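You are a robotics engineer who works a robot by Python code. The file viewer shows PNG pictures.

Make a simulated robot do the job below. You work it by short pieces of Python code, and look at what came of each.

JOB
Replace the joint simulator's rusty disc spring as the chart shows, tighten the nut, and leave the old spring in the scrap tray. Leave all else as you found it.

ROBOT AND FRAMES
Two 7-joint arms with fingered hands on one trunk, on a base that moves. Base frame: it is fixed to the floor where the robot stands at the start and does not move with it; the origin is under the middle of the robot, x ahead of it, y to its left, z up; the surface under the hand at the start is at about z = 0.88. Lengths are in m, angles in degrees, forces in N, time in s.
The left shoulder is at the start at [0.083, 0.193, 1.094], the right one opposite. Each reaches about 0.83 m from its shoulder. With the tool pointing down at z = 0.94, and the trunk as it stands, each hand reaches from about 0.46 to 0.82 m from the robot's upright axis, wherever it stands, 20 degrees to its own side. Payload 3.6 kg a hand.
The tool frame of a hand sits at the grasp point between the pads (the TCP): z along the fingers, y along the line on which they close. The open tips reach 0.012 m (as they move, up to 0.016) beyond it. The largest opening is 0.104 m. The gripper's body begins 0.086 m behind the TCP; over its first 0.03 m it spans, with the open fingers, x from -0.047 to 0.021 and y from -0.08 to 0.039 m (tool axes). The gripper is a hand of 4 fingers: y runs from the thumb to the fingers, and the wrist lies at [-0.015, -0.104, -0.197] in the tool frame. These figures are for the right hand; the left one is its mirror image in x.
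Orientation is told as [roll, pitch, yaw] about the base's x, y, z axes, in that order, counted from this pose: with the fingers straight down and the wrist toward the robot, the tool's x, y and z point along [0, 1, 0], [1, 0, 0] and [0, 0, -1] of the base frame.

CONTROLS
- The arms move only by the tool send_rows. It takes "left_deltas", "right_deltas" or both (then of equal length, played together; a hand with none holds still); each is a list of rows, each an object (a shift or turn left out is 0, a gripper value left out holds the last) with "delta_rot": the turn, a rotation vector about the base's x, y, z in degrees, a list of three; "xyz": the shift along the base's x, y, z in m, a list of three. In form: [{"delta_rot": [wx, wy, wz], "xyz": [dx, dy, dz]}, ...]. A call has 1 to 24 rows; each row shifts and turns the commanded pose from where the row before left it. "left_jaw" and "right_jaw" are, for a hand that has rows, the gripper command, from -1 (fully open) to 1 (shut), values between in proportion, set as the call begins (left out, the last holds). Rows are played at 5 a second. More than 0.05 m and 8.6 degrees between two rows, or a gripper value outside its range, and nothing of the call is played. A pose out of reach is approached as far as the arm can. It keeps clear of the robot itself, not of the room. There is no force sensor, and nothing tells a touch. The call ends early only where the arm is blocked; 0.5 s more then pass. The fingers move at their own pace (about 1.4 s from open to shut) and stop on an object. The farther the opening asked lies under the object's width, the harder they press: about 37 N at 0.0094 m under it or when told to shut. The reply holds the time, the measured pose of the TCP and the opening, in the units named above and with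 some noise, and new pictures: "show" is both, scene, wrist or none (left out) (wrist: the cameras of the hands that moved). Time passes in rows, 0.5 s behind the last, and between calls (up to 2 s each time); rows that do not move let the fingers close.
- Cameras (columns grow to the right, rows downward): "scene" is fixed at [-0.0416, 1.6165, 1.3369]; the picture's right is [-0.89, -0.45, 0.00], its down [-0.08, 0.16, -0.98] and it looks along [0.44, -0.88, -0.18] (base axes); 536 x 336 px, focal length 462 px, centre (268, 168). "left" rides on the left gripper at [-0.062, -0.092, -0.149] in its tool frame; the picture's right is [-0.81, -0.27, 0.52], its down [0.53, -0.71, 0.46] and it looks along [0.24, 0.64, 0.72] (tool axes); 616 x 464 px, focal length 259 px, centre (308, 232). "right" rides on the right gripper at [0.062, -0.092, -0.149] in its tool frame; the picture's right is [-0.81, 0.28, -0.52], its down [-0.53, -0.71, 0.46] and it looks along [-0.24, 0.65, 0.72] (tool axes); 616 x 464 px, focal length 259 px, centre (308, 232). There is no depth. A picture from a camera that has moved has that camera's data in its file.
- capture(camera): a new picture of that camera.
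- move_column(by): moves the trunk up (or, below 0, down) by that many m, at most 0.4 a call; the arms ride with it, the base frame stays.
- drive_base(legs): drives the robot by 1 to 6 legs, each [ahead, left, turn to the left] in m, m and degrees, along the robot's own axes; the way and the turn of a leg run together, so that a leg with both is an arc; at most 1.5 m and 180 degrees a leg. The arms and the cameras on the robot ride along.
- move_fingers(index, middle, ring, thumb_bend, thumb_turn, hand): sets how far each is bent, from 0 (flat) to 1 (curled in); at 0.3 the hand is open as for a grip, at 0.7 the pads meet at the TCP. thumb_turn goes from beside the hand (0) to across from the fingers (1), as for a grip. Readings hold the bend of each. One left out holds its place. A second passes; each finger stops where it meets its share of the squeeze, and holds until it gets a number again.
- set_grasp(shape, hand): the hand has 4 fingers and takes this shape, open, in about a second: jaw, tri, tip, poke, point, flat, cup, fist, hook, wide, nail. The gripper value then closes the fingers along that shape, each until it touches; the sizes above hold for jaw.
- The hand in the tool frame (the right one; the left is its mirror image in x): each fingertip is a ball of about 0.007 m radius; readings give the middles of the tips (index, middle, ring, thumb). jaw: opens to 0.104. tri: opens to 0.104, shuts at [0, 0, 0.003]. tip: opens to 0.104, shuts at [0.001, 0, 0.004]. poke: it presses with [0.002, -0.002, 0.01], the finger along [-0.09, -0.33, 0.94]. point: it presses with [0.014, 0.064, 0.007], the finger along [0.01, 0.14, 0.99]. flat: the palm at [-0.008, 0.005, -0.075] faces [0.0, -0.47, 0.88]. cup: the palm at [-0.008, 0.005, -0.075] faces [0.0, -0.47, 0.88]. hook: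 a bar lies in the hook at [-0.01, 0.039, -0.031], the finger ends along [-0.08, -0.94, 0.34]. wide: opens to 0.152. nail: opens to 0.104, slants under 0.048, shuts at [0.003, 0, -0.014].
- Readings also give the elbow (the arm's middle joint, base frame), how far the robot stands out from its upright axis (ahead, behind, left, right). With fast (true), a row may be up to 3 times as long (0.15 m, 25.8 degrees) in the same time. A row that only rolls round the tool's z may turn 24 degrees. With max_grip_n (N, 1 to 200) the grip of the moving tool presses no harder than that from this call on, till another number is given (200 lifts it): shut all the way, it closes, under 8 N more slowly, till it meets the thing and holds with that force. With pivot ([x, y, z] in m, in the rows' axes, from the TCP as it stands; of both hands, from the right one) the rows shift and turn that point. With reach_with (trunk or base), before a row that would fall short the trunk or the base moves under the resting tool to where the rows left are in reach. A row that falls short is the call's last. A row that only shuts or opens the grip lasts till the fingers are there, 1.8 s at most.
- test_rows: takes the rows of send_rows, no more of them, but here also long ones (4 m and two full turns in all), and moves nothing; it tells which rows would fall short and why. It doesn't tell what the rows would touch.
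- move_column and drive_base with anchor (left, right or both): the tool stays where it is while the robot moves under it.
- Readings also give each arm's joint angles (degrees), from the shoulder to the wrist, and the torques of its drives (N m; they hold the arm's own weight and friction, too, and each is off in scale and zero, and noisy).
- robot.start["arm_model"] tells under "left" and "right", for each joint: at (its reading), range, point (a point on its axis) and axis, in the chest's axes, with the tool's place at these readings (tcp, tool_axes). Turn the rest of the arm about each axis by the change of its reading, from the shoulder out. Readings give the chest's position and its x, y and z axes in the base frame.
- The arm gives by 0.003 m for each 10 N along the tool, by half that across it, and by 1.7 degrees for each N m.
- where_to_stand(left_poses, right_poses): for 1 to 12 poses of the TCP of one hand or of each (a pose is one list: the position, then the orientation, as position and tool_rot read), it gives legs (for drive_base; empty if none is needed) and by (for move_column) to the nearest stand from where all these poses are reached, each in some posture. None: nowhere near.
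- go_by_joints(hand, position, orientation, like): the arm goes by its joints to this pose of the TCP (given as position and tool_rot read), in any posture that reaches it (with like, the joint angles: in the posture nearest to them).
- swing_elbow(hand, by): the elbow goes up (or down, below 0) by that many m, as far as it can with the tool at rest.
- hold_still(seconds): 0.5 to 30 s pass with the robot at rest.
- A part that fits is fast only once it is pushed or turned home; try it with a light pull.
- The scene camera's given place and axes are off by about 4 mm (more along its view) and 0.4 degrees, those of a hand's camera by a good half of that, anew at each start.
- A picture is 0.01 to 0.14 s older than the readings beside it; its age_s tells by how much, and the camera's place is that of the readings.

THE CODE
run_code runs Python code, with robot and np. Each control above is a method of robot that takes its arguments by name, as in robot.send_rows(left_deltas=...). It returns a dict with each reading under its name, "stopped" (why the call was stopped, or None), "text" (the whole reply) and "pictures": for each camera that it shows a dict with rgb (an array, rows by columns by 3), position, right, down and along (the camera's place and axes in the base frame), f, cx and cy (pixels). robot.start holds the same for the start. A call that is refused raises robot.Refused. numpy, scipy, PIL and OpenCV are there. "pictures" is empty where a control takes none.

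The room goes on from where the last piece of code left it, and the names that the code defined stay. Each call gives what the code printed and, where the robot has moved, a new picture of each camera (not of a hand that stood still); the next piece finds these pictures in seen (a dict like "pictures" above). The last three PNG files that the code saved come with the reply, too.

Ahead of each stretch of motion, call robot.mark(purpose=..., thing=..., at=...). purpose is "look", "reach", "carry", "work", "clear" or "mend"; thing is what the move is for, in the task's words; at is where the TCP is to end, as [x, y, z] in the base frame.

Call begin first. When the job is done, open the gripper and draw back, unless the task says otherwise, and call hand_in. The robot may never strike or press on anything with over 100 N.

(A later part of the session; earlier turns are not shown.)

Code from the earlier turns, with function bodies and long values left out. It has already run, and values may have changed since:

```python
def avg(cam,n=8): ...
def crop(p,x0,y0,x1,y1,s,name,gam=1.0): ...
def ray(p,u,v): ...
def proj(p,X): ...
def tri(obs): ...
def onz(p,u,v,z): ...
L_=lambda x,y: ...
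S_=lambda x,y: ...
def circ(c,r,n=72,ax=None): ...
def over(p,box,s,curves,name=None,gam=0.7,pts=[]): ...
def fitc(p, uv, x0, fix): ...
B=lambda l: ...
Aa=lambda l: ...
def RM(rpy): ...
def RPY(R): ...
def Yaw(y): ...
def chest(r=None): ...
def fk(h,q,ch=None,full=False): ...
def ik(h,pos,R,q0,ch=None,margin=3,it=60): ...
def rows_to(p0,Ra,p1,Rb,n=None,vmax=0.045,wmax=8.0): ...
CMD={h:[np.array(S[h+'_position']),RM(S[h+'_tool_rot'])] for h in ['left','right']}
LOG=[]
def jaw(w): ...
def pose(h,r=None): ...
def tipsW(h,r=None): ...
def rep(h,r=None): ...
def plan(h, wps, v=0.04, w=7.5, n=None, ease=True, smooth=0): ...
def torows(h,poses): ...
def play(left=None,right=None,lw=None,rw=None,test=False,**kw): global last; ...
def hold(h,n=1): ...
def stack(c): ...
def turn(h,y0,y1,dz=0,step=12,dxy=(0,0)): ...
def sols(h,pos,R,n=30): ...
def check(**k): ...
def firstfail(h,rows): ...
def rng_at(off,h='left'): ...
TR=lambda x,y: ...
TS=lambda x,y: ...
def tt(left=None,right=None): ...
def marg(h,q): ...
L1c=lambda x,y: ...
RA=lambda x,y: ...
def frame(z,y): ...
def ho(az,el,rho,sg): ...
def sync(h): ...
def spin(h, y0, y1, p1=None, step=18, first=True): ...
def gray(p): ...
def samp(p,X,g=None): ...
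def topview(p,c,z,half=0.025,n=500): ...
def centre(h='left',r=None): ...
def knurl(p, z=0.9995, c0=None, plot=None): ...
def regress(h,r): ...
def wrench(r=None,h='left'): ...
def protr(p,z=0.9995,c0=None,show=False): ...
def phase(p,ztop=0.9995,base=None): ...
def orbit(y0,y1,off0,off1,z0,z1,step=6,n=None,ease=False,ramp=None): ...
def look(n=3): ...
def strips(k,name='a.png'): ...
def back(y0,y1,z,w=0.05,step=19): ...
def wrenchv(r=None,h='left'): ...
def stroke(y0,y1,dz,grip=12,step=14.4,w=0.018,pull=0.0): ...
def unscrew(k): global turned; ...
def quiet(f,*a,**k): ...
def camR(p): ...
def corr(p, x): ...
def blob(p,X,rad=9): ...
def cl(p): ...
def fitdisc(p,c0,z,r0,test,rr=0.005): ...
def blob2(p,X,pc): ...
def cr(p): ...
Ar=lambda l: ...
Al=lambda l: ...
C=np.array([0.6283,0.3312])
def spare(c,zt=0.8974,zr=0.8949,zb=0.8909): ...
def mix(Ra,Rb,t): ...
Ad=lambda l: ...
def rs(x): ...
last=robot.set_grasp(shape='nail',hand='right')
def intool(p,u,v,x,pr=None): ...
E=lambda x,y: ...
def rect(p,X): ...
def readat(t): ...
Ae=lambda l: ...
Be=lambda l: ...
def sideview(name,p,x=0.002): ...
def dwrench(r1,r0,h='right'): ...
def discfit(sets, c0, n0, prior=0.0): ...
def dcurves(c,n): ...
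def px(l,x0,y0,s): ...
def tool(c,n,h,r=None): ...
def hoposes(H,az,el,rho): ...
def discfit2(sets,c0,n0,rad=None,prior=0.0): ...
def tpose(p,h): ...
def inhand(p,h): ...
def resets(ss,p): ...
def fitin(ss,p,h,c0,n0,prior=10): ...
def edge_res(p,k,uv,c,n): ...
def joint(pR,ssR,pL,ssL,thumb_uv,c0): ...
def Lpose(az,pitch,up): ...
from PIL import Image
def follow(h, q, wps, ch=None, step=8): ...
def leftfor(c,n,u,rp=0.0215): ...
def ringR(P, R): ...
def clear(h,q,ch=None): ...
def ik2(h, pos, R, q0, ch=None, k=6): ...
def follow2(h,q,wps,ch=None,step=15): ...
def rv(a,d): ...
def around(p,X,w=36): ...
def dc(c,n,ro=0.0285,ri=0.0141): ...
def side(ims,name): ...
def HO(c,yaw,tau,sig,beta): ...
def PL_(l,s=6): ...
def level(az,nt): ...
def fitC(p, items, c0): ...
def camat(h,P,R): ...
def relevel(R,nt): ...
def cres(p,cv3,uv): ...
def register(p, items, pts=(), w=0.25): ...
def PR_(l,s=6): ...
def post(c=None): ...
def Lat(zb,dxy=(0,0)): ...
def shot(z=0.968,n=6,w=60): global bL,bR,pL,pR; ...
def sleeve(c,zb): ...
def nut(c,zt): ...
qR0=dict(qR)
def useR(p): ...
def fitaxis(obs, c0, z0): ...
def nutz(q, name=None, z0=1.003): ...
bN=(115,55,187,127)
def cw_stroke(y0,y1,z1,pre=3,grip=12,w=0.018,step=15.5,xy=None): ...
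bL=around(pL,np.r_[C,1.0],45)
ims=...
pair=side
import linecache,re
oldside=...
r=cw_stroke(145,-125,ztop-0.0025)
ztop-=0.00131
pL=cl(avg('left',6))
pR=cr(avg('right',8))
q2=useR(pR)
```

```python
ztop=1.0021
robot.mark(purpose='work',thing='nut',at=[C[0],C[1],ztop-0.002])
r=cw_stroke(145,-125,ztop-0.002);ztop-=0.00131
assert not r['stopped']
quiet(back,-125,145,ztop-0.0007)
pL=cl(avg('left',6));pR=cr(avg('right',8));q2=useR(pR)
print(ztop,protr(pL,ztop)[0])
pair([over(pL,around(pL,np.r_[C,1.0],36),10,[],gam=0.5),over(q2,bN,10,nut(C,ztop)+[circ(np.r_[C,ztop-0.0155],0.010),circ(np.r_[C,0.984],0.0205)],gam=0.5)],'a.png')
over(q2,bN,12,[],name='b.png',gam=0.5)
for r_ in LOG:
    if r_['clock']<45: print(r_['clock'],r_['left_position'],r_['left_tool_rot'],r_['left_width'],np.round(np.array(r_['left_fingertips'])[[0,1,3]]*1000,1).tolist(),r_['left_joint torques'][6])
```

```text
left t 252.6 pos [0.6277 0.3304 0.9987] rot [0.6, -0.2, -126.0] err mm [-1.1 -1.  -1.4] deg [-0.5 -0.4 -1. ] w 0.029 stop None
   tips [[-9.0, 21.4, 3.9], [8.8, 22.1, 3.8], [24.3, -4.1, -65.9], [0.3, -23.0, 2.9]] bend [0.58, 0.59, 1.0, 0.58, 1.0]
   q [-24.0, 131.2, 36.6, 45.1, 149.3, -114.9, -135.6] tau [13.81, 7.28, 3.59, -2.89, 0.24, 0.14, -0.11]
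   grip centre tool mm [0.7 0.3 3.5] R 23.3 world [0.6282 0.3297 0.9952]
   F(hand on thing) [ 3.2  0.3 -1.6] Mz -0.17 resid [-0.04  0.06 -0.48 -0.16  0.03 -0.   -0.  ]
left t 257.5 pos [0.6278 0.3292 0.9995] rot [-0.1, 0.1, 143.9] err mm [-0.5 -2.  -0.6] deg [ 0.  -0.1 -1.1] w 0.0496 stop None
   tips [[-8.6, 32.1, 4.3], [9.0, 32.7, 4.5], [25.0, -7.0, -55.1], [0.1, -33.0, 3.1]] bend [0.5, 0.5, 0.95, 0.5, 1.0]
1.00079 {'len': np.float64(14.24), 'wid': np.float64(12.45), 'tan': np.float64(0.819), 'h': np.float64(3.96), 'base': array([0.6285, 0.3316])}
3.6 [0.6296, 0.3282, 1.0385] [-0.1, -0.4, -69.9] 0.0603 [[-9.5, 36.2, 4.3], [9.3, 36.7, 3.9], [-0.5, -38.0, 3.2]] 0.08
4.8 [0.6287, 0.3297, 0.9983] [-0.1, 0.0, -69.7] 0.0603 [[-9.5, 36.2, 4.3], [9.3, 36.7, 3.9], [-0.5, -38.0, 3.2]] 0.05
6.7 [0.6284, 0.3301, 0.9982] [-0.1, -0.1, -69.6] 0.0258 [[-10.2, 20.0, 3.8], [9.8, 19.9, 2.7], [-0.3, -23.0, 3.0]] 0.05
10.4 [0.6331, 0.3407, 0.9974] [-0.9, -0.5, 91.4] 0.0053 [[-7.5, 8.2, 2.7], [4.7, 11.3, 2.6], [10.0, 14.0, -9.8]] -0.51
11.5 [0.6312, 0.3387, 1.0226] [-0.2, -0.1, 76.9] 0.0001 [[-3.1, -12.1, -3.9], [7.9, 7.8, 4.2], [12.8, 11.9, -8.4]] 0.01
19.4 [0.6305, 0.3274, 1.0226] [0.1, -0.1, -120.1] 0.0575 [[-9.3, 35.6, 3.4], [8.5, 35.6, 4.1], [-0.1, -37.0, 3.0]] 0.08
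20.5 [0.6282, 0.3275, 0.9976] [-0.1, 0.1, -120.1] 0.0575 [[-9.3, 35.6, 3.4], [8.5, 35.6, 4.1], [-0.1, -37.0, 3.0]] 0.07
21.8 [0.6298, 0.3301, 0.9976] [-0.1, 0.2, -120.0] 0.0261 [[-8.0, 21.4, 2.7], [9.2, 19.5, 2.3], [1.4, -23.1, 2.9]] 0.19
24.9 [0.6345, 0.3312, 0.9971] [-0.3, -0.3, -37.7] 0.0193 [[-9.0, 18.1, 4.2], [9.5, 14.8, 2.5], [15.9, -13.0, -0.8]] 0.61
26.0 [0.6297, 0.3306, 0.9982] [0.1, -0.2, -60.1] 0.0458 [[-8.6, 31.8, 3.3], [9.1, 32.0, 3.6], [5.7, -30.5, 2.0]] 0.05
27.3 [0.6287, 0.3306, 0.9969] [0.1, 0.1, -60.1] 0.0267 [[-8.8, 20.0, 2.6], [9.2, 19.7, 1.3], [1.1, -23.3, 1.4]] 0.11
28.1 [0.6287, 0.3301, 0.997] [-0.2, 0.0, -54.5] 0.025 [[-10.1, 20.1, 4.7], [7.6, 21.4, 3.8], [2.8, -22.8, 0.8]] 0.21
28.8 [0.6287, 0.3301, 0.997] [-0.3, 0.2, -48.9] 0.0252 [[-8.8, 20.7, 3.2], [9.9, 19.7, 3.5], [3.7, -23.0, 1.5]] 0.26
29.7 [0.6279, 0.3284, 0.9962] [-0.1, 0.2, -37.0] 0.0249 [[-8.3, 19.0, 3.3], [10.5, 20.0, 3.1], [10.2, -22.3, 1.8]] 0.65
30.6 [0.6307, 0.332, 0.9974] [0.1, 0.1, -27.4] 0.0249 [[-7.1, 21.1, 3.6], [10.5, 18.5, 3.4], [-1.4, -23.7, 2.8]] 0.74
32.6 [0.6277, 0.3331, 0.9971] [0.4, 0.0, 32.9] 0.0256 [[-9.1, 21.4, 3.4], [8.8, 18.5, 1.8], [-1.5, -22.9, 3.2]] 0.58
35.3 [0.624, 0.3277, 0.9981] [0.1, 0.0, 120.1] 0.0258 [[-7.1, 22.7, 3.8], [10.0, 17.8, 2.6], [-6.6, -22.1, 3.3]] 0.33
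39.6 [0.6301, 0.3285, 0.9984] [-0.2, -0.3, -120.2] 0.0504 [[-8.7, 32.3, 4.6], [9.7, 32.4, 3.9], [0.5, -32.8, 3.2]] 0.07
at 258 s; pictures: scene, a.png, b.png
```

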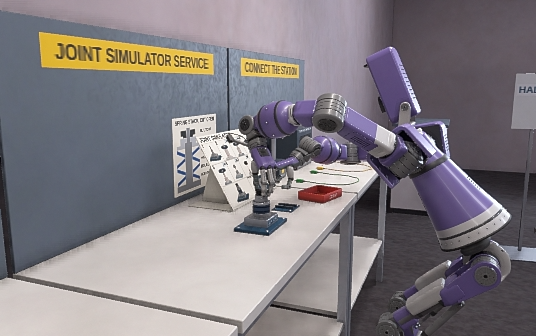

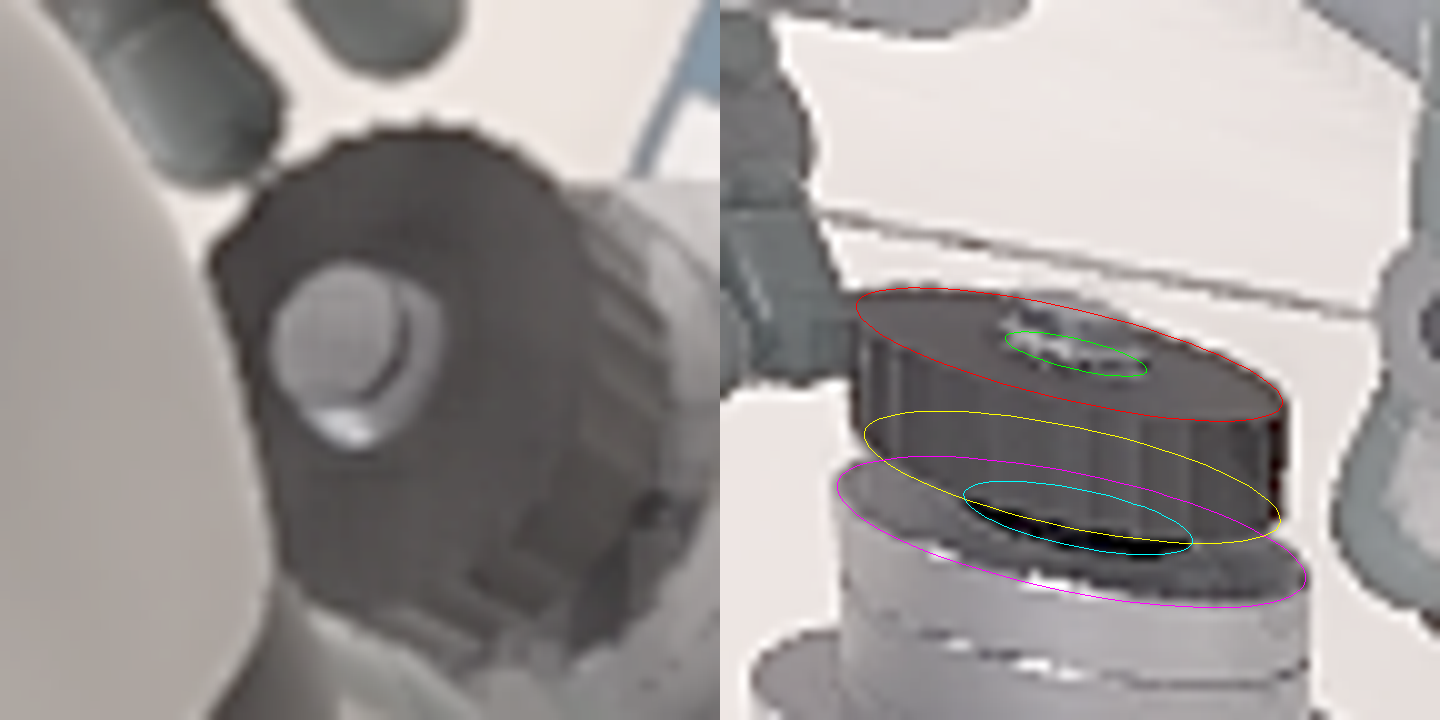

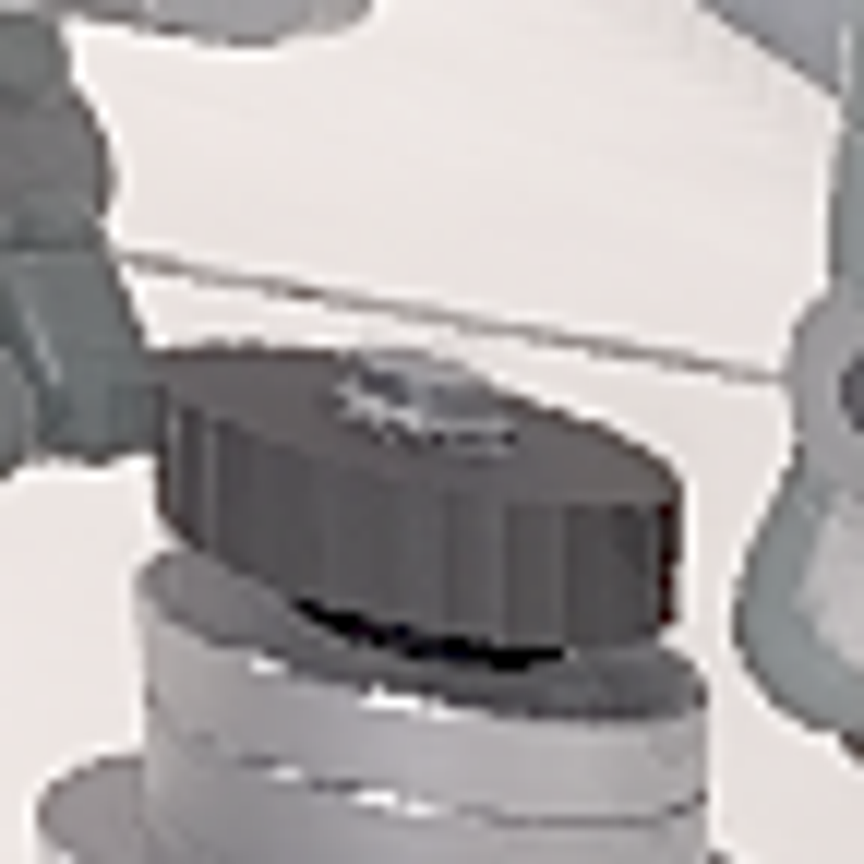

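```python
def state(zt,tag=''):
    global pL,pR,q2
    r=last;pL=cl(avg('left',6));pR=cr(avg('right',6));q2=useR(pR)
    print(tag,'yaw',r['left_tool_rot'][2],'w',r['left_width'],'tips',np.round(np.array(r['left_fingertips'])[[0,1,3]]*1000,1).tolist(),'j7',r['left_joint torques'][6])
    wrench()
    try: pr=protr(pL,zt)[0];print('   protr',pr['h'],pr['wid'],np.round(pr['base'],4),'phase',phase(pL,zt))
    except Exception as e: print(e)
    HIST.append((r,pL,q2))
HIST=[]
state(1.0008,'open')
robot.mark(purpose='work',thing='nut',at=[C[0],C[1],0.9995])
pa=hold('left',4)+orbit(145,55,(0,0),(0.0025,0),1.0001,0.9997,step=7,ease=True,ramp=60);check(left=pa)
r=play(left=pa,lw=0.018,max_grip_n=200)
state(1.0004,'55')
pair([over(pL,around(pL,np.r_[C,1.0],36),10,[],gam=0.5),over(q2,bN,10,nut(C,1.0004)+[circ(np.r_[C,0.984],0.0205)],gam=0.5)],'a.png')
```

```text
open yaw 143.9 w 0.0496 tips [[-8.6, 32.1, 4.3], [9.0, 32.7, 4.5], [0.1, -33.0, 3.1]] j7 0.05
   F(hand on thing) [-0.6  0.   0.2] Mz 0.03 resid [-0.65  0.63 -0.03 -0.32  0.   -0.03 -0.  ]
   protr 3.97 12.45 [0.6285 0.3316] phase (np.float64(7.0), np.float64(0.74))
left t 262.1 pos [0.6272 0.3307 0.9987] rot [-0.4, -0.3, 53.9] err mm [ 0.9 -1.9 -1. ] deg [ 0.  -0.5 -1.1] w 0.0246 stop None
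   tips [[-9.4, 21.2, 4.1], [9.0, 20.2, 4.3], [24.5, -4.0, -65.2], [-0.9, -22.4, 3.1]] bend [0.59, 0.6, 1.0, 0.58, 1.0]
   q [17.9, 110.6, 21.1, 114.3, 72.9, -83.3, 87.8] tau [8.64, 11.56, 5.82, -1.35, -0.41, -0.6, -0.13]
55 yaw 53.9 w 0.0246 tips [[-9.4, 21.2, 4.1], [9.0, 20.2, 4.3], [-0.9, -22.4, 3.1]] j7 -0.13
   F(hand on thing) [-3.6  0.3  1.1] Mz -0.03 resid [ 0.45 -0.31 -0.37  0.39 -0.05 -0.    0.  ]
   protr 6.48 12.3 [0.6292 0.3309] phase (np.float64(0.5), np.float64(0.34))
at 262 s; pictures: scene, left, a.png
```

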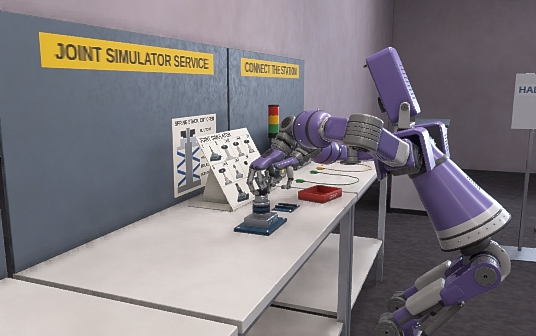

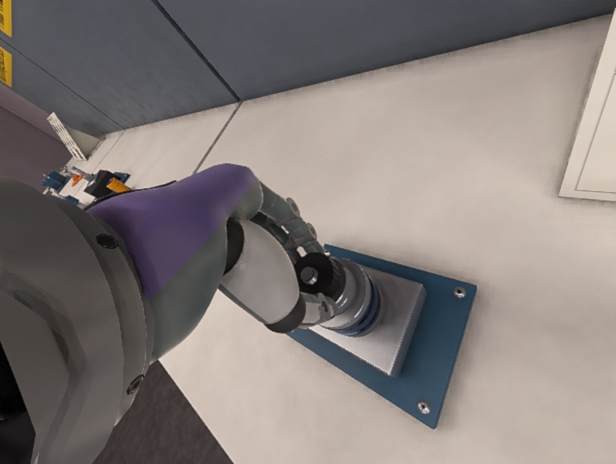

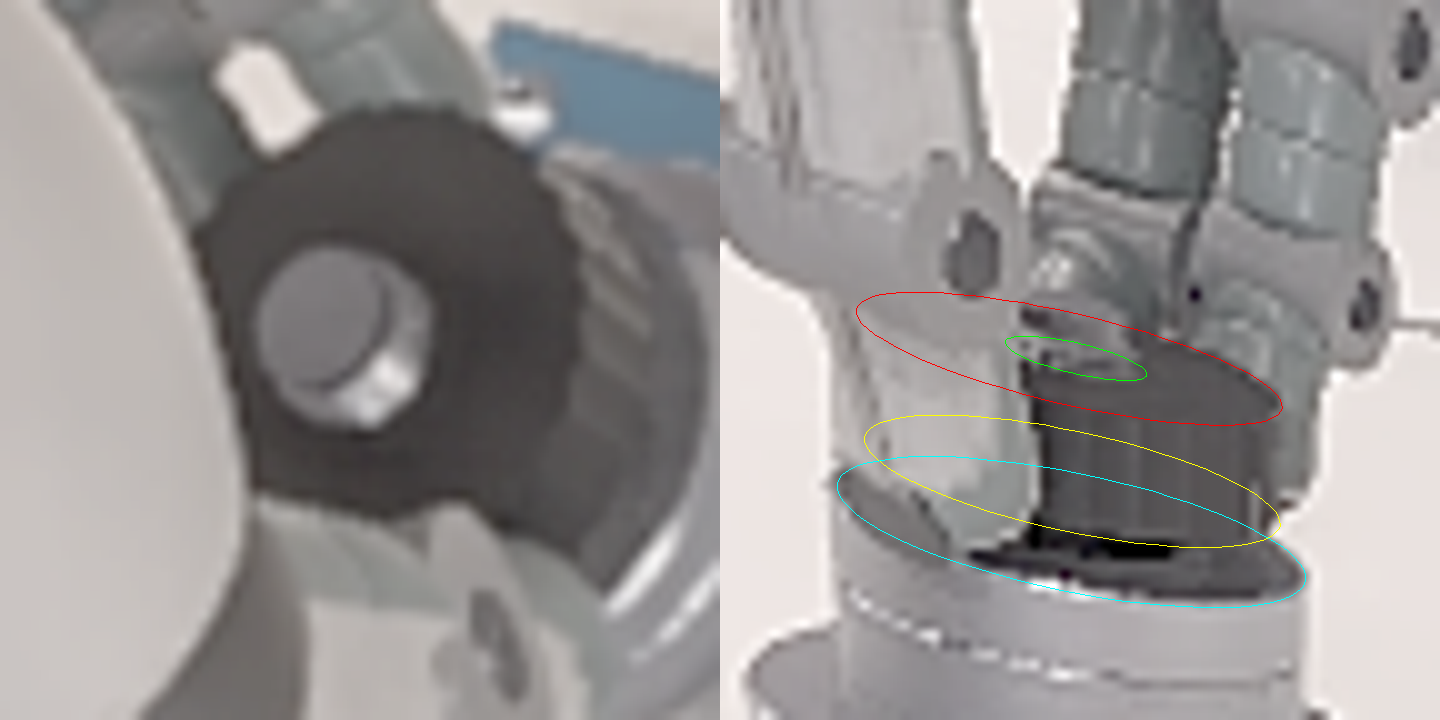

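```python
pa=orbit(55,-15,(0.0025,0),(0.003,0),0.9997,0.9994,step=7,ease=True);check(left=pa)
r=play(left=pa)
state(1.0000,'-15')
pair([over(pL,around(pL,np.r_[C,1.0],36),10,[],gam=0.5),over(q2,bN,10,nut(C,1.0000)+[circ(np.r_[C,0.984],0.0205)],gam=0.5)],'a.png')
```

```text
left t 264.7 pos [0.6279 0.3314 0.9977] rot [0.0, -0.1, -15.8] err mm [-1.2 -2.7 -1.7] deg [-0.  -0.1 -0.8] w 0.0252 stop None
   tips [[-9.4, 21.2, 4.1], [9.0, 20.2, 4.3], [24.5, -4.0, -65.2], [-0.9, -22.4, 3.1]] bend [0.59, 0.6, 1.0, 0.57, 1.0]
   q [34.1, 89.1, 18.0, 101.1, 95.6, -72.0, -4.1] tau [8.16, 15.72, 8.07, -1.66, -0.9, 0.81, -0.32]
-15 yaw -15.8 w 0.0252 tips [[-9.4, 21.2, 4.1], [9.0, 20.2, 4.3], [-0.9, -22.4, 3.1]] j7 -0.32
   F(hand on thing) [0.7 5.3 2.5] Mz -0.26 resid [ 0.04  0.06 -0.07  0.01 -0.    0.    0.  ]
   protr 6.7 12.2 [0.6277 0.3309] phase (np.float64(1.0), np.float64(0.43))
at 265 s; pictures: scene, left, a.png
```

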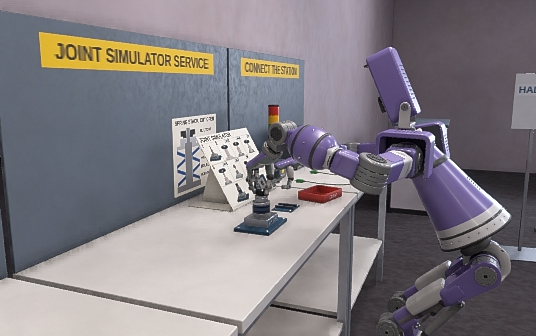

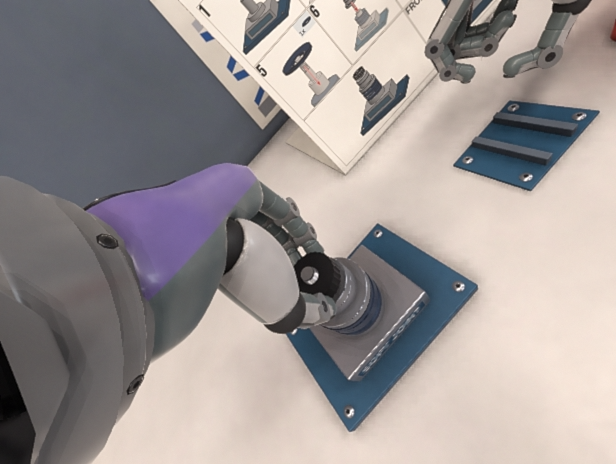

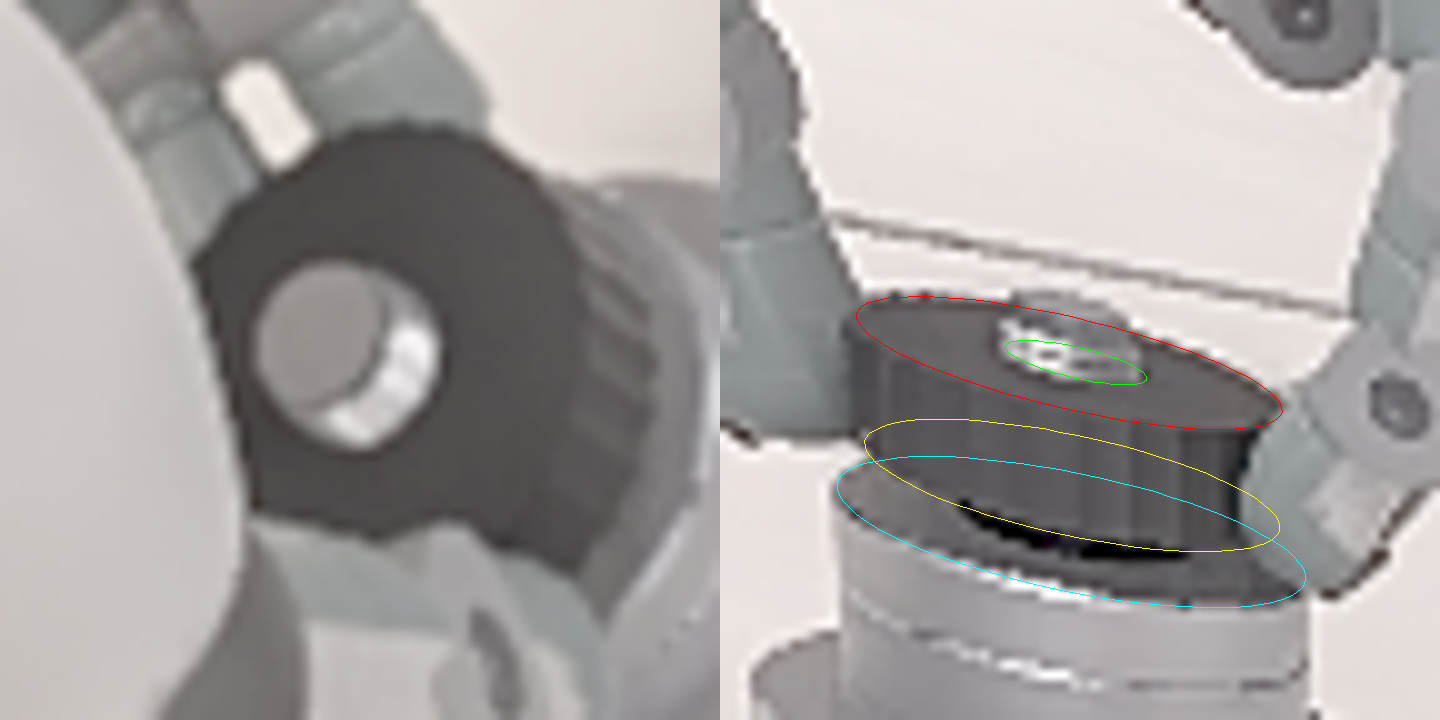

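```python
pa=orbit(-15,-55,(0.003,0),(0.004,0),0.9994,0.9994,step=6,ease=True);check(left=pa)
r=play(left=pa)
state(0.9998,'-55')
pair([over(pL,around(pL,np.r_[C,1.0],36),10,[],gam=0.5),over(q2,bN,10,nut(C,0.9998)+[circ(np.r_[C,0.984],0.0205)],gam=0.5)],'a.png')
```

```text
left t 266.8 pos [0.6306 0.3317 0.9976] rot [-0.1, 0.2, -55.8] err mm [-1.  -1.8 -1.8] deg [ 0.1  0.2 -0.8] w 0.0249 stop None
   tips [[-10.4, 20.8, 3.9], [9.0, 19.1, 2.6], [24.5, -4.0, -65.2], [-2.2, -24.0, 2.7]] bend [0.59, 0.61, 1.0, 0.57, 1.0]
   q [7.8, 107.0, 25.3, 79.4, 137.6, -73.7, -62.6] tau [10.52, 14.74, 7.61, -2.82, 0.04, 1.68, -0.39]
-55 yaw -55.8 w 0.0249 tips [[-10.4, 20.8, 3.9], [9.0, 19.1, 2.6], [-2.2, -24.0, 2.7]] j7 -0.39
   F(hand on thing) [6.2 3.5 1.4] Mz -0.23 resid [ 0.32  0.73 -0.34  0.3  -0.05  0.01  0.  ]
   protr 6.57 12.25 [0.6267 0.3319] phase (np.float64(4.2), np.float64(0.44))
at 267 s; pictures: scene, left, a.png
```

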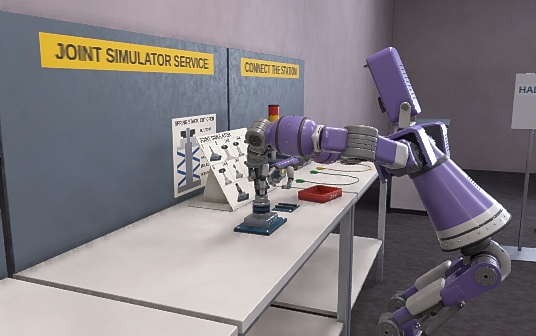

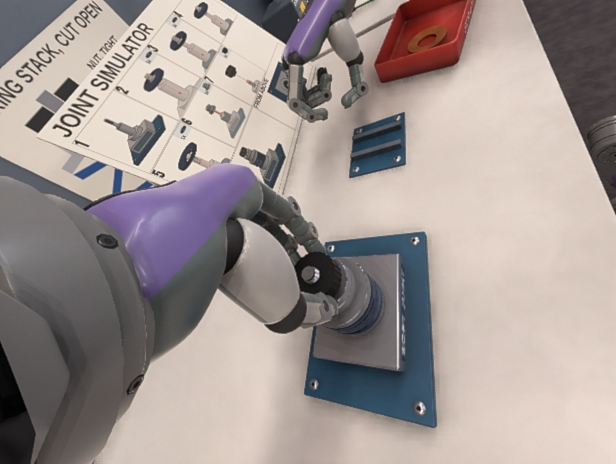

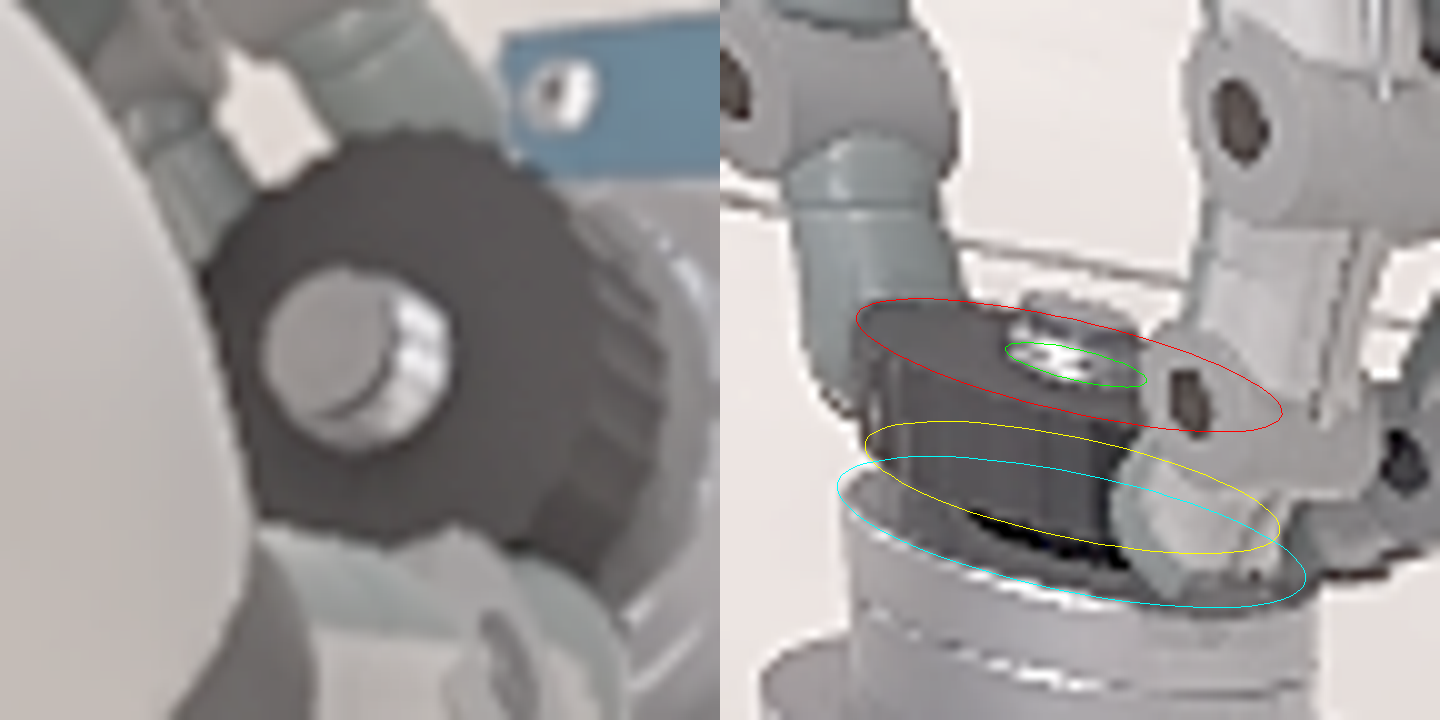

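```python
pa=orbit(-55,-85,(0.004,0),(0.004,0),0.9994,0.9993,step=6,ease=True);check(left=pa)
r=play(left=pa)
state(0.9997,'-85')
pair([over(pL,around(pL,np.r_[C,1.0],36),10,[],gam=0.5),over(q2,bN,10,nut(C,0.9997)+[circ(np.r_[C,0.984],0.0205)],gam=0.5)],'a.png')
```

```text
left t 268.7 pos [0.6382 0.3264 1.0016] rot [0.7, -0.2, -86.0] err mm [ 5.9 -5.1  2.3] deg [-0.1 -0.7 -1. ] w 0.016 stop None
   tips [[-8.8, 18.4, 4.2], [9.6, 11.9, 1.8], [24.5, -4.0, -65.2], [10.6, -0.2, -4.0]] bend [0.61, 0.67, 1.0, 0.65, 1.0]
   q [-11.3, 118.2, 34.9, 61.7, 150.6, -91.9, -96.4] tau [9.67, 5.0, 0.89, -3.39, -2.4, -3.29, 0.43]
-85 yaw -86.0 w 0.016 tips [[-8.8, 18.4, 4.2], [9.6, 11.9, 1.8], [10.6, -0.2, -4.0]] j7 0.43
   F(hand on thing) [-14.9  11.8  -0.8] Mz -0.14 resid [ 0.06  0.14  0.08  0.08 -0.02  0.    0.  ]
   protr 6.53 12.25 [0.6266 0.3326] phase (np.float64(10.7), np.float64(0.7))
at 269 s; pictures: scene, left, a.png
```

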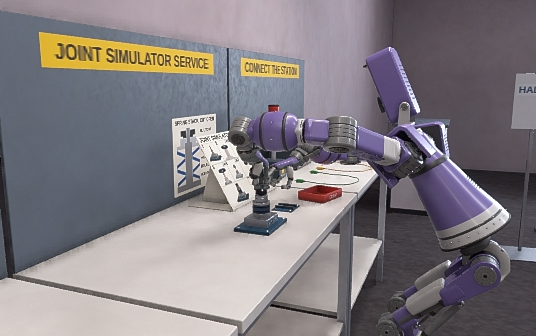

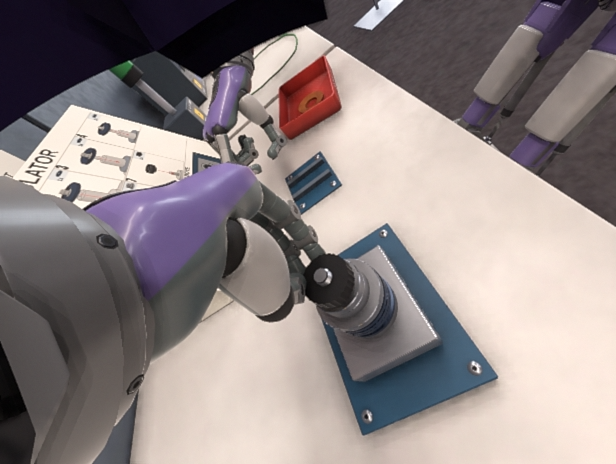

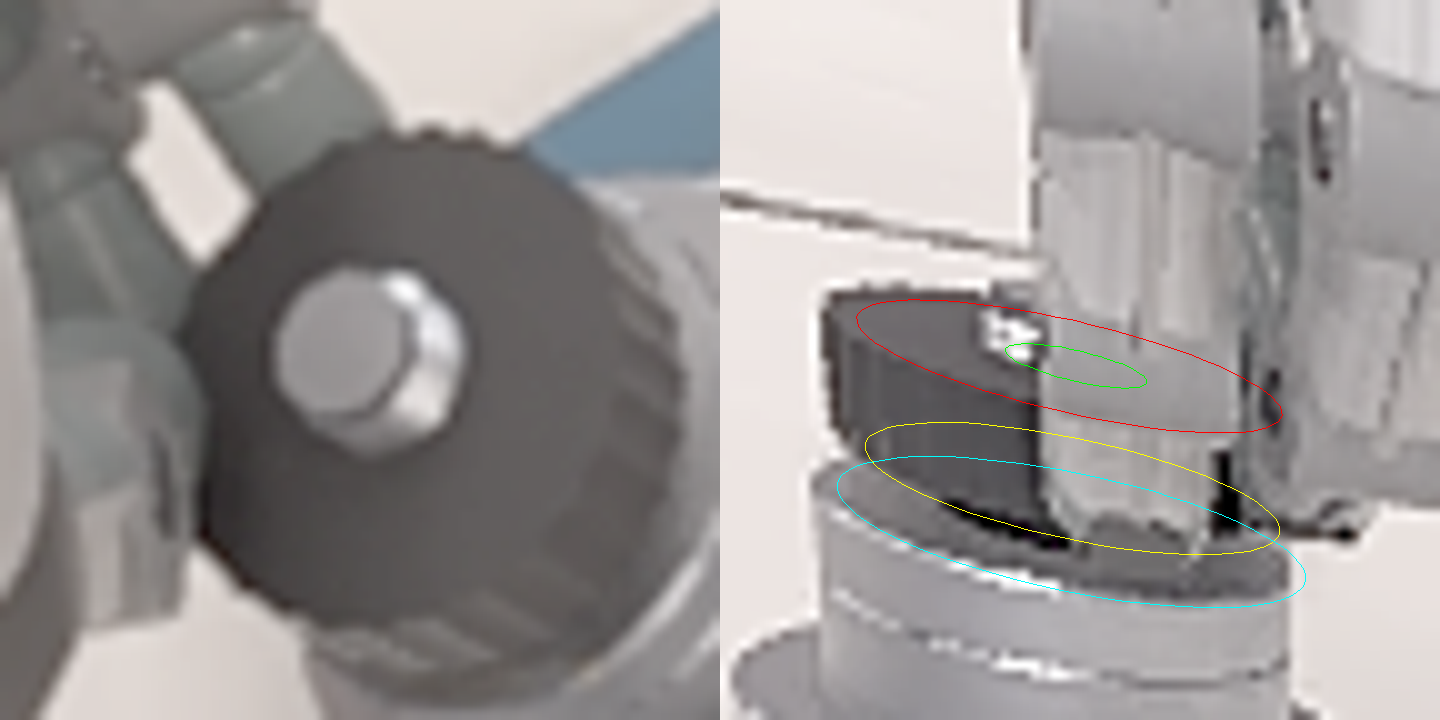

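```python
for r_ in LOG:
    if 27<r_['clock']<50: print(r_['clock'],r_['left_tool_rot'][2],end=' ');wrench(r_)
Rn=Yaw(-85);Pn=np.r_[C,1.0]+Rn[:,0]*0.013
robot.mark(purpose='mend',thing='nut',at=[C[0],C[1],0.9995])
pa=[(Pn,Rn)]*4+orbit(-85,5,(0.013,0),(0,0),1.0,0.9995,step=8,ramp=40)
check(left=pa);r=play(left=pa,lw=0.052)
state(0.9997,'open 5')
pair([over(pL,around(pL,np.r_[C,1.0],36),10,[],gam=0.5),over(q2,bN,10,nut(C,0.9997)+[circ(np.r_[C,0.984],0.0205)],gam=0.5)],'a.png')
```

```text
27.3 -60.1    F(hand on thing) [ 3.2 -3.9 -0.1] Mz 0.03 resid [-0.06  0.63 -0.24  0.01 -0.01 -0.    0.  ]
28.1 -54.5    F(hand on thing) [ 4.3 -4.2 -1.1] Mz 0.19 resid [ 0.65  0.55 -0.53  0.4  -0.06  0.01  0.  ]
28.8 -48.9    F(hand on thing) [ 3.5 -3.6  0.2] Mz 0.26 resid [ 0.43 -0.41 -0.3   0.    0.01  0.01 -0.  ]
29.7 -37.0    F(hand on thing) [-2.2 -7.1 -0.3] Mz 0.41 resid [-0.37 -0.05  0.17 -0.26  0.04 -0.   -0.  ]
30.6 -27.4    F(hand on thing) [ -4.3 -16.5  -1.4] Mz 0.09 resid [-0.36  0.35 -0.17 -0.35  0.06  0.01 -0.  ]
32.6 32.9    F(hand on thing) [  9.8 -10.3  -1.8] Mz -0.08 resid [ 0.12  0.04 -0.15 -0.01  0.    0.    0.  ]
35.3 120.1    F(hand on thing) [ 8.3  3.1 -0.5] Mz -0.04 resid [-0.36  0.14  0.09 -0.36  0.02 -0.01 -0.  ]
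39.6 -120.2    F(hand on thing) [-0.5 -0.2 -0.3] Mz 0.04 resid [ 0.45  0.6  -0.47  0.35 -0.05  0.01  0.  ]
45.4 119.9    F(hand on thing) [ 6.9 -1.5 -1. ] Mz 0.1 resid [-0.33  0.26  0.09 -0.13  0.   -0.01 -0.  ]
49.8 -125.2    F(hand on thing) [-0.2  0.3  0.2] Mz 0.04 resid [-0.13  0.6  -0.38 -0.13 -0.01 -0.01  0.  ]
left t 272.4 pos [0.6277 0.3315 0.9996] rot [-0.1, 0.1, 4.2] err mm [-0.6  0.3  0.1] deg [-0.1  0.1 -0.8] w 0.0526 stop None
   tips [[-9.1, 32.5, 4.1], [8.5, 33.5, 3.9], [25.2, -6.8, -54.3], [0.7, -34.8, 2.3]] bend [0.5, 0.5, 0.95, 0.5, 1.0]
   q [25.4, 89.0, 28.1, 108.7, 81.4, -75.5, 23.1] tau [7.74, 13.57, 7.32, -0.59, -0.24, 0.56, 0.02]
open 5 yaw 4.2 w 0.0526 tips [[-9.1, 32.5, 4.1], [8.5, 33.5, 3.9], [0.7, -34.8, 2.3]] j7 0.02
   F(hand on thing) [-0.7  0.5  1.1] Mz -0.02 resid [ 0.43 -0.61 -0.03 -0.13  0.01 -0.   -0.  ]
   protr 6.68 12.65 [0.6267 0.3308] phase (np.float64(7.2), np.float64(0.66))
at 272 s; pictures: scene, left, a.png
```

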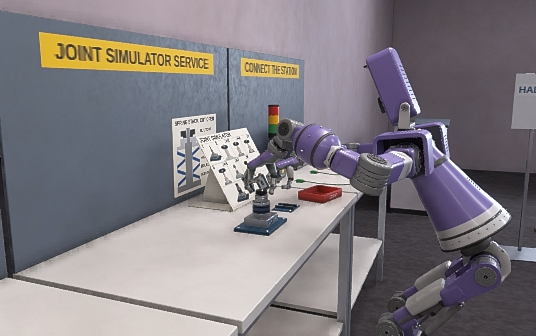

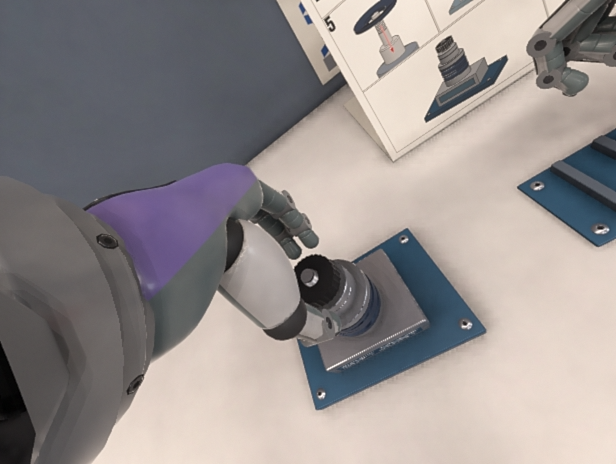

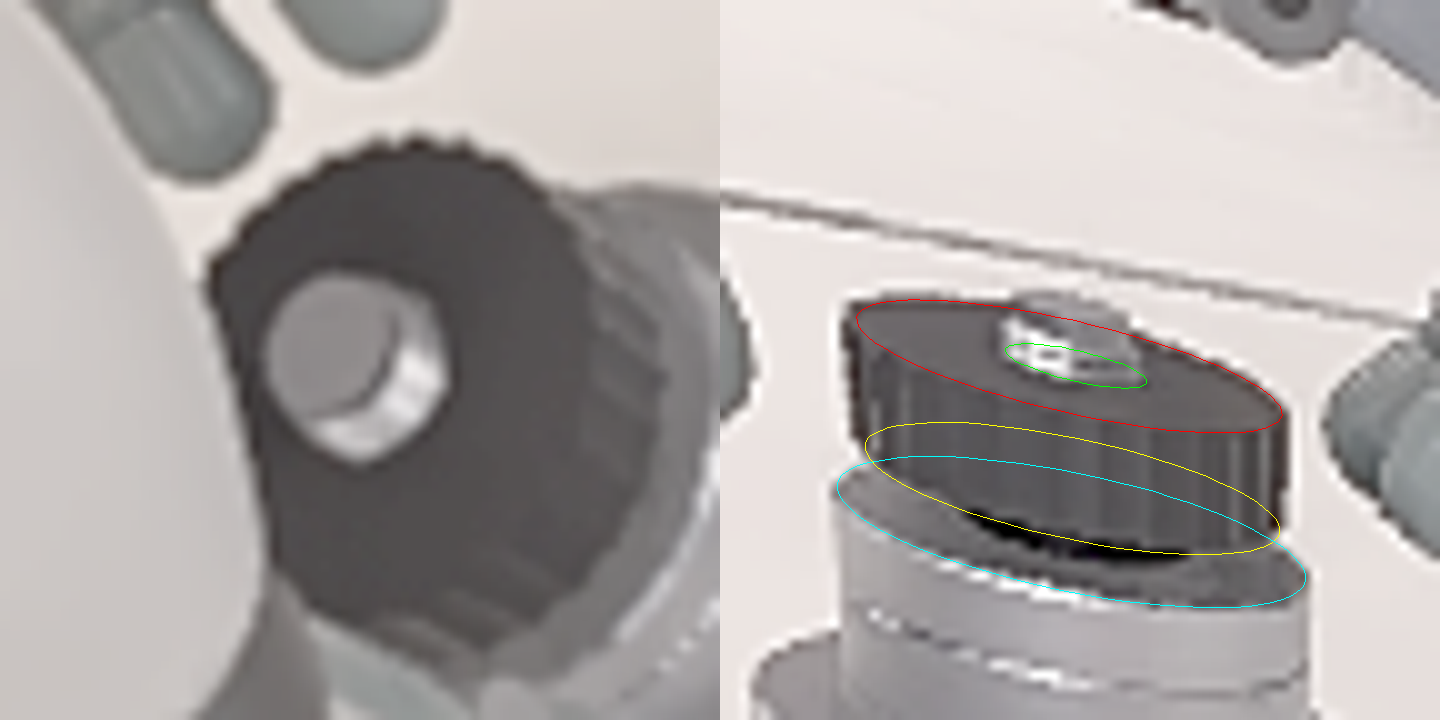

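```python
import cv2
from scipy.ndimage import gaussian_filter1d as gf1, map_coordinates
def g32(p): return p['rgb'].astype(np.float32).mean(2)
def shift(p,pref,box=(105,135,200,200)):
    x0,y0,x1,y1=box;a=g32(pref)[y0:y1,x0:x1];b=g32(p)[y0:y1,x0:x1]
    M=np.eye(2,3,dtype=np.float32)
    cc,M=cv2.findTransformECC(a,b,M,cv2.MOTION_TRANSLATION,(3,100,1e-6),None,3);return M[:,2]
def unwrap(p,pref,zt=0.9998):
    s=shift(p,pref);az=np.degrees(np.arctan2(*(qR0['position'][:2]-C)[::-1]))
    th=np.radians(az+np.arange(-70,70,0.25));zz=np.arange(zt+0.003,zt-0.018,-0.0002)
    X=np.stack([C[0]-0.0003+0.018*np.cos(th)[None]+0*zz[:,None],C[1]+0.018*np.sin(th)[None]+0*zz[:,None],zz[:,None]+0*th[None]],-1)
    uv=proj(qR0,X.reshape(-1,3))+s-0.5
    v=map_coordinates(g32(p),[uv[:,1],uv[:,0]],order=3).reshape(len(zz),len(th));return v,s
pref=HIST[-1][2]
rows=[]
for r_,a,b in HIST:
    v,s=unwrap(b,pref);print(r_['left_tool_rot'][2],np.round(s,2));rows.append(np.clip((v-10)*5,0,255))
Image.fromarray(np.vstack(rows).astype(np.uint8)).resize((1120,2*105*len(rows)),Image.BICUBIC).save('a.png')
```

```text
143.9 [ 0.09 -0.26]
53.9 [-0.45 -0.39]
-15.8 [-0.09 -0.18]
-55.8 [0.76 0.21]
-86.0 [-1.55 -0.77]
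4.2 [ 0. -0.]
at 272 s; pictures: a.png
```

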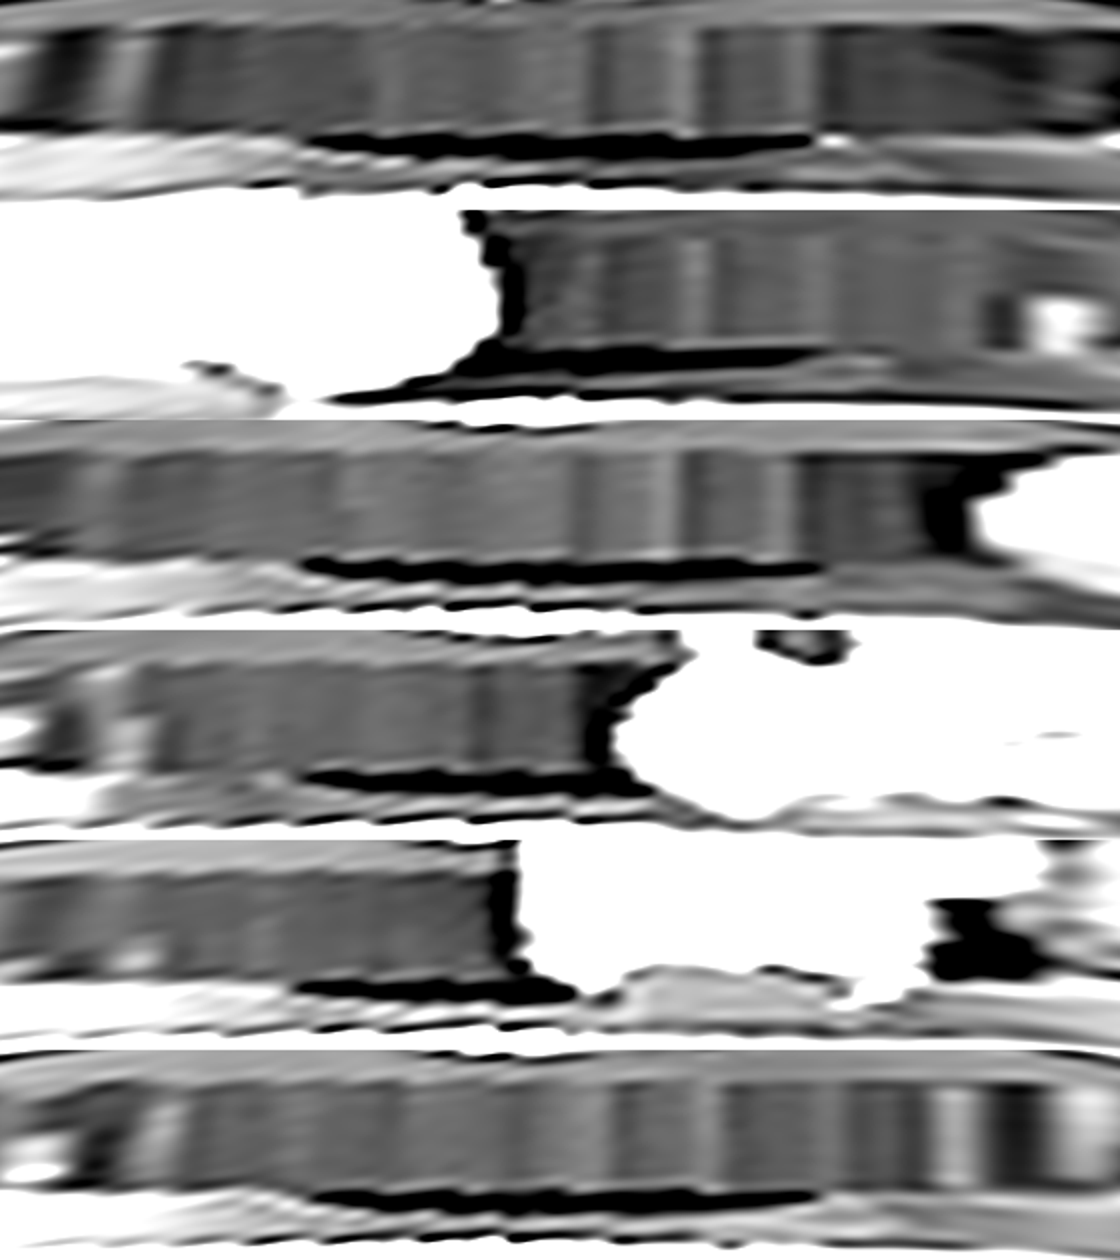

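```python
def eshift(p,pref,box,mask=None):
    x0,y0,x1,y1=box;a=np.log(g32(pref)[y0:y1,x0:x1]+10);b=np.log(g32(p)[y0:y1,x0:x1]+10)
    M=np.eye(2,3,dtype=np.float32)
    cc,M=cv2.findTransformECC(a,b,M,cv2.MOTION_TRANSLATION,(3,200,1e-7),None,1);return np.round(M[:,2],2)
def edges(p,pref,sl=slice(170,400)):
    v,s=unwrap(p,pref);pr=np.log(v[:,sl].clip(1)+5).mean(1);g=np.gradient(pr);z=0.9998+0.003-0.0002*np.arange(len(pr));o=[]
    for lo,hi,sg in ((8,26,-1),(60,76,-1),(70,86,1)):
        w=np.clip(sg*g[lo:hi],0,None)**2;o.append(round((w*z[lo:hi]).sum()/w.sum()*1000,2))
    return o
for i,(r_,a,b) in enumerate(HIST):
    print(r_['left_tool_rot'][2],'block',eshift(b,pref,(100,160,215,215)),'springs',eshift(b,pref,(118,140,185,172)),'sleeve',eshift(b,pref,(120,118,182,142)),'edges',edges(b,pref),edges(b,pref,slice(160,240)))
pair([over(HIST[i][2],(120,70,190,130),10,[],gam=0.5) for i in (2,5)],'a.png')
```

```text
143.9 block [ 0.11 -0.04] springs [ 0.16 -0.28] sleeve [-0.13 -0.63] edges [np.float64(1000.3), np.float64(989.11), np.float64(987.41)] [np.float64(1000.37), np.float64(989.15), np.float64(987.63)]
Traceback (most recent call last):
  File "code128", line 12, in <module>
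    print(r_['left_tool_rot'][2],'block',eshift(b,pref,(100,160,215,215)),'springs',eshift(b,pref,(118,140,185,172)),'sleeve',eshift(b,pref,(120,118,182,142)),'edges',edges(b,pref),edges(b,pref,slice(160,240)))
                                                                                                                              ~~~~~~^^^^^^^^^^^^^^^^^^^^^^^^^^
  File "code128", line 5, in eshift
    cc,M=cv2.findTransformECC(a,b,M,cv2.MOTION_TRANSLATION,(3,200,1e-7),None,1);return np.round(M[:,2],2)
         ~~~~~~~~~~~~~~~~~~~~^^^^^^^^^^^^^^^^^^^^^^^^^^^^^^^^^^^^^^^^^^^^^^^^^^
cv2.error: OpenCV(4.12.0) /io/opencv/modules/video/src/ecc.cpp:574: error: (-7:Iterations do not converge) NaN encountered. in function 'findTransformECC'
at 272 s; pictures: none, as the robot has not moved
```

```python
for i in (0,2,3,5):
    r_,a,b=HIST[i]
    try: print(r_['left_tool_rot'][2],'block',eshift(b,pref,(100,160,215,215)),'springs',eshift(b,pref,(118,140,185,172)),'edges',np.array(edges(b,pref)),np.array(edges(b,pref,slice(160,240))))
    except Exception as e: print(i,'fail')
pair([over(HIST[i][2],(120,70,190,130),10,[],gam=0.5) for i in (2,5)],'a.png')
names=[k for k,v in globals().items() if isinstance(v,dict) and 'rgb' in v and 'position' in v]
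for k in names: print(k,np.round(globals()[k]['position'],3),end='; ')
```

```text
143.9 block [ 0.11 -0.04] springs [ 0.16 -0.28] edges [1000.3   989.11  987.41] [1000.37  989.15  987.63]
-15.8 block [-0.02 -0.04] springs [-0.05 -0.13] edges [999.79 988.46 986.94] [999.75 988.51 987.  ]
-55.8 block [0.71 0.26] springs [0.65 0.23] edges [999.4  988.36 986.61] [999.49 988.42 986.9 ]
4.2 block [ 0. -0.] springs [ 0. -0.] edges [999.72 988.48 986.91] [999.77 988.52 987.03]
L1 [0.54  0.397 1.189]; L2 [0.539 0.396 1.147]; L3 [0.694 0.25  1.148]; R3 [0.326 0.115 1.303]; S3 [-0.042  1.616  1.337]; pL [0.537 0.263 1.151]; pR [0.571 0.015 1.077]; L4 [0.624 0.44  1.174]; L5 [0.523 0.342 1.147]; b [0.571 0.014 1.077]; a [0.537 0.263 1.151]; S5 [-0.042  1.616  1.337]; p1 [0.633 0.44  1.15 ]; p2 [0.632 0.442 1.151]; LN [0.517 0.36  1.045]; LC [0.604 0.223 1.165]; LC2 [0.605 0.223 1.128]; LC3 [0.607 0.223 1.194]; LC4 [0.612 0.406 1.051]; LR [0.52  0.313 1.153]; RR1 [ 0.554 -0.027  1.219]; RR2 [ 0.596 -0.001  1.084]; LR2 [0.52  0.316 1.109]; RR3 [0.597 0.    1.046]; LR3 [0.52  0.316 1.107]; RR4 [0.595 0.002 1.077]; LR4 [0.519 0.316 1.129]; LT [ 0.513 -0.035  1.08 ]; RD [ 0.585 -0.416  1.261]; SD [-0.042  1.616  1.337]; LT2 [ 0.508 -0.026  1.114]; RD2 [ 0.585 -0.416  1.261]; RE [ 0.609 -0.178  1.063]; LE [0.514 0.102 1.169]; SE [-0.042  1.616  1.337]; LF [0.514 0.102 1.169]; RG0 [ 0.645 -0.15   1.023]; RG [ 0.645 -0.151  1.045]; LG [0.514 0.102 1.169]; RH [ 0.609 -0.2    1.101]; RI [ 0.603 -0.162  1.208]; LI [0.616 0.203 1.259]; RJ [ 0.603 -0.163  1.208]; LJ [0.621 0.169 1.268]; RK [ 0.603 -0.163  1.208]; LK [0.618 0.156 1.273]; LL [0.62  0.155 1.273]; RM_ [ 0.607 -0.203  1.216]; LM [0.62  0.155 1.273]; SD2 [-0.042  1.616  1.337]; RN_ [ 0.645 -0.123  1.118]; LN_ [0.52  0.152 1.171]; qR0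 [0.571 0.014 1.077]; q2 [0.571 0.014 1.077]; pL0 [0.535 0.132 1.123]; qR [0.571 0.014 1.077]; qL [0.744 0.328 1.177]; pR_sleeve [0.571 0.014 1.077]; pref [0.571 0.014 1.077];
at 272 s; pictures: a.png
```

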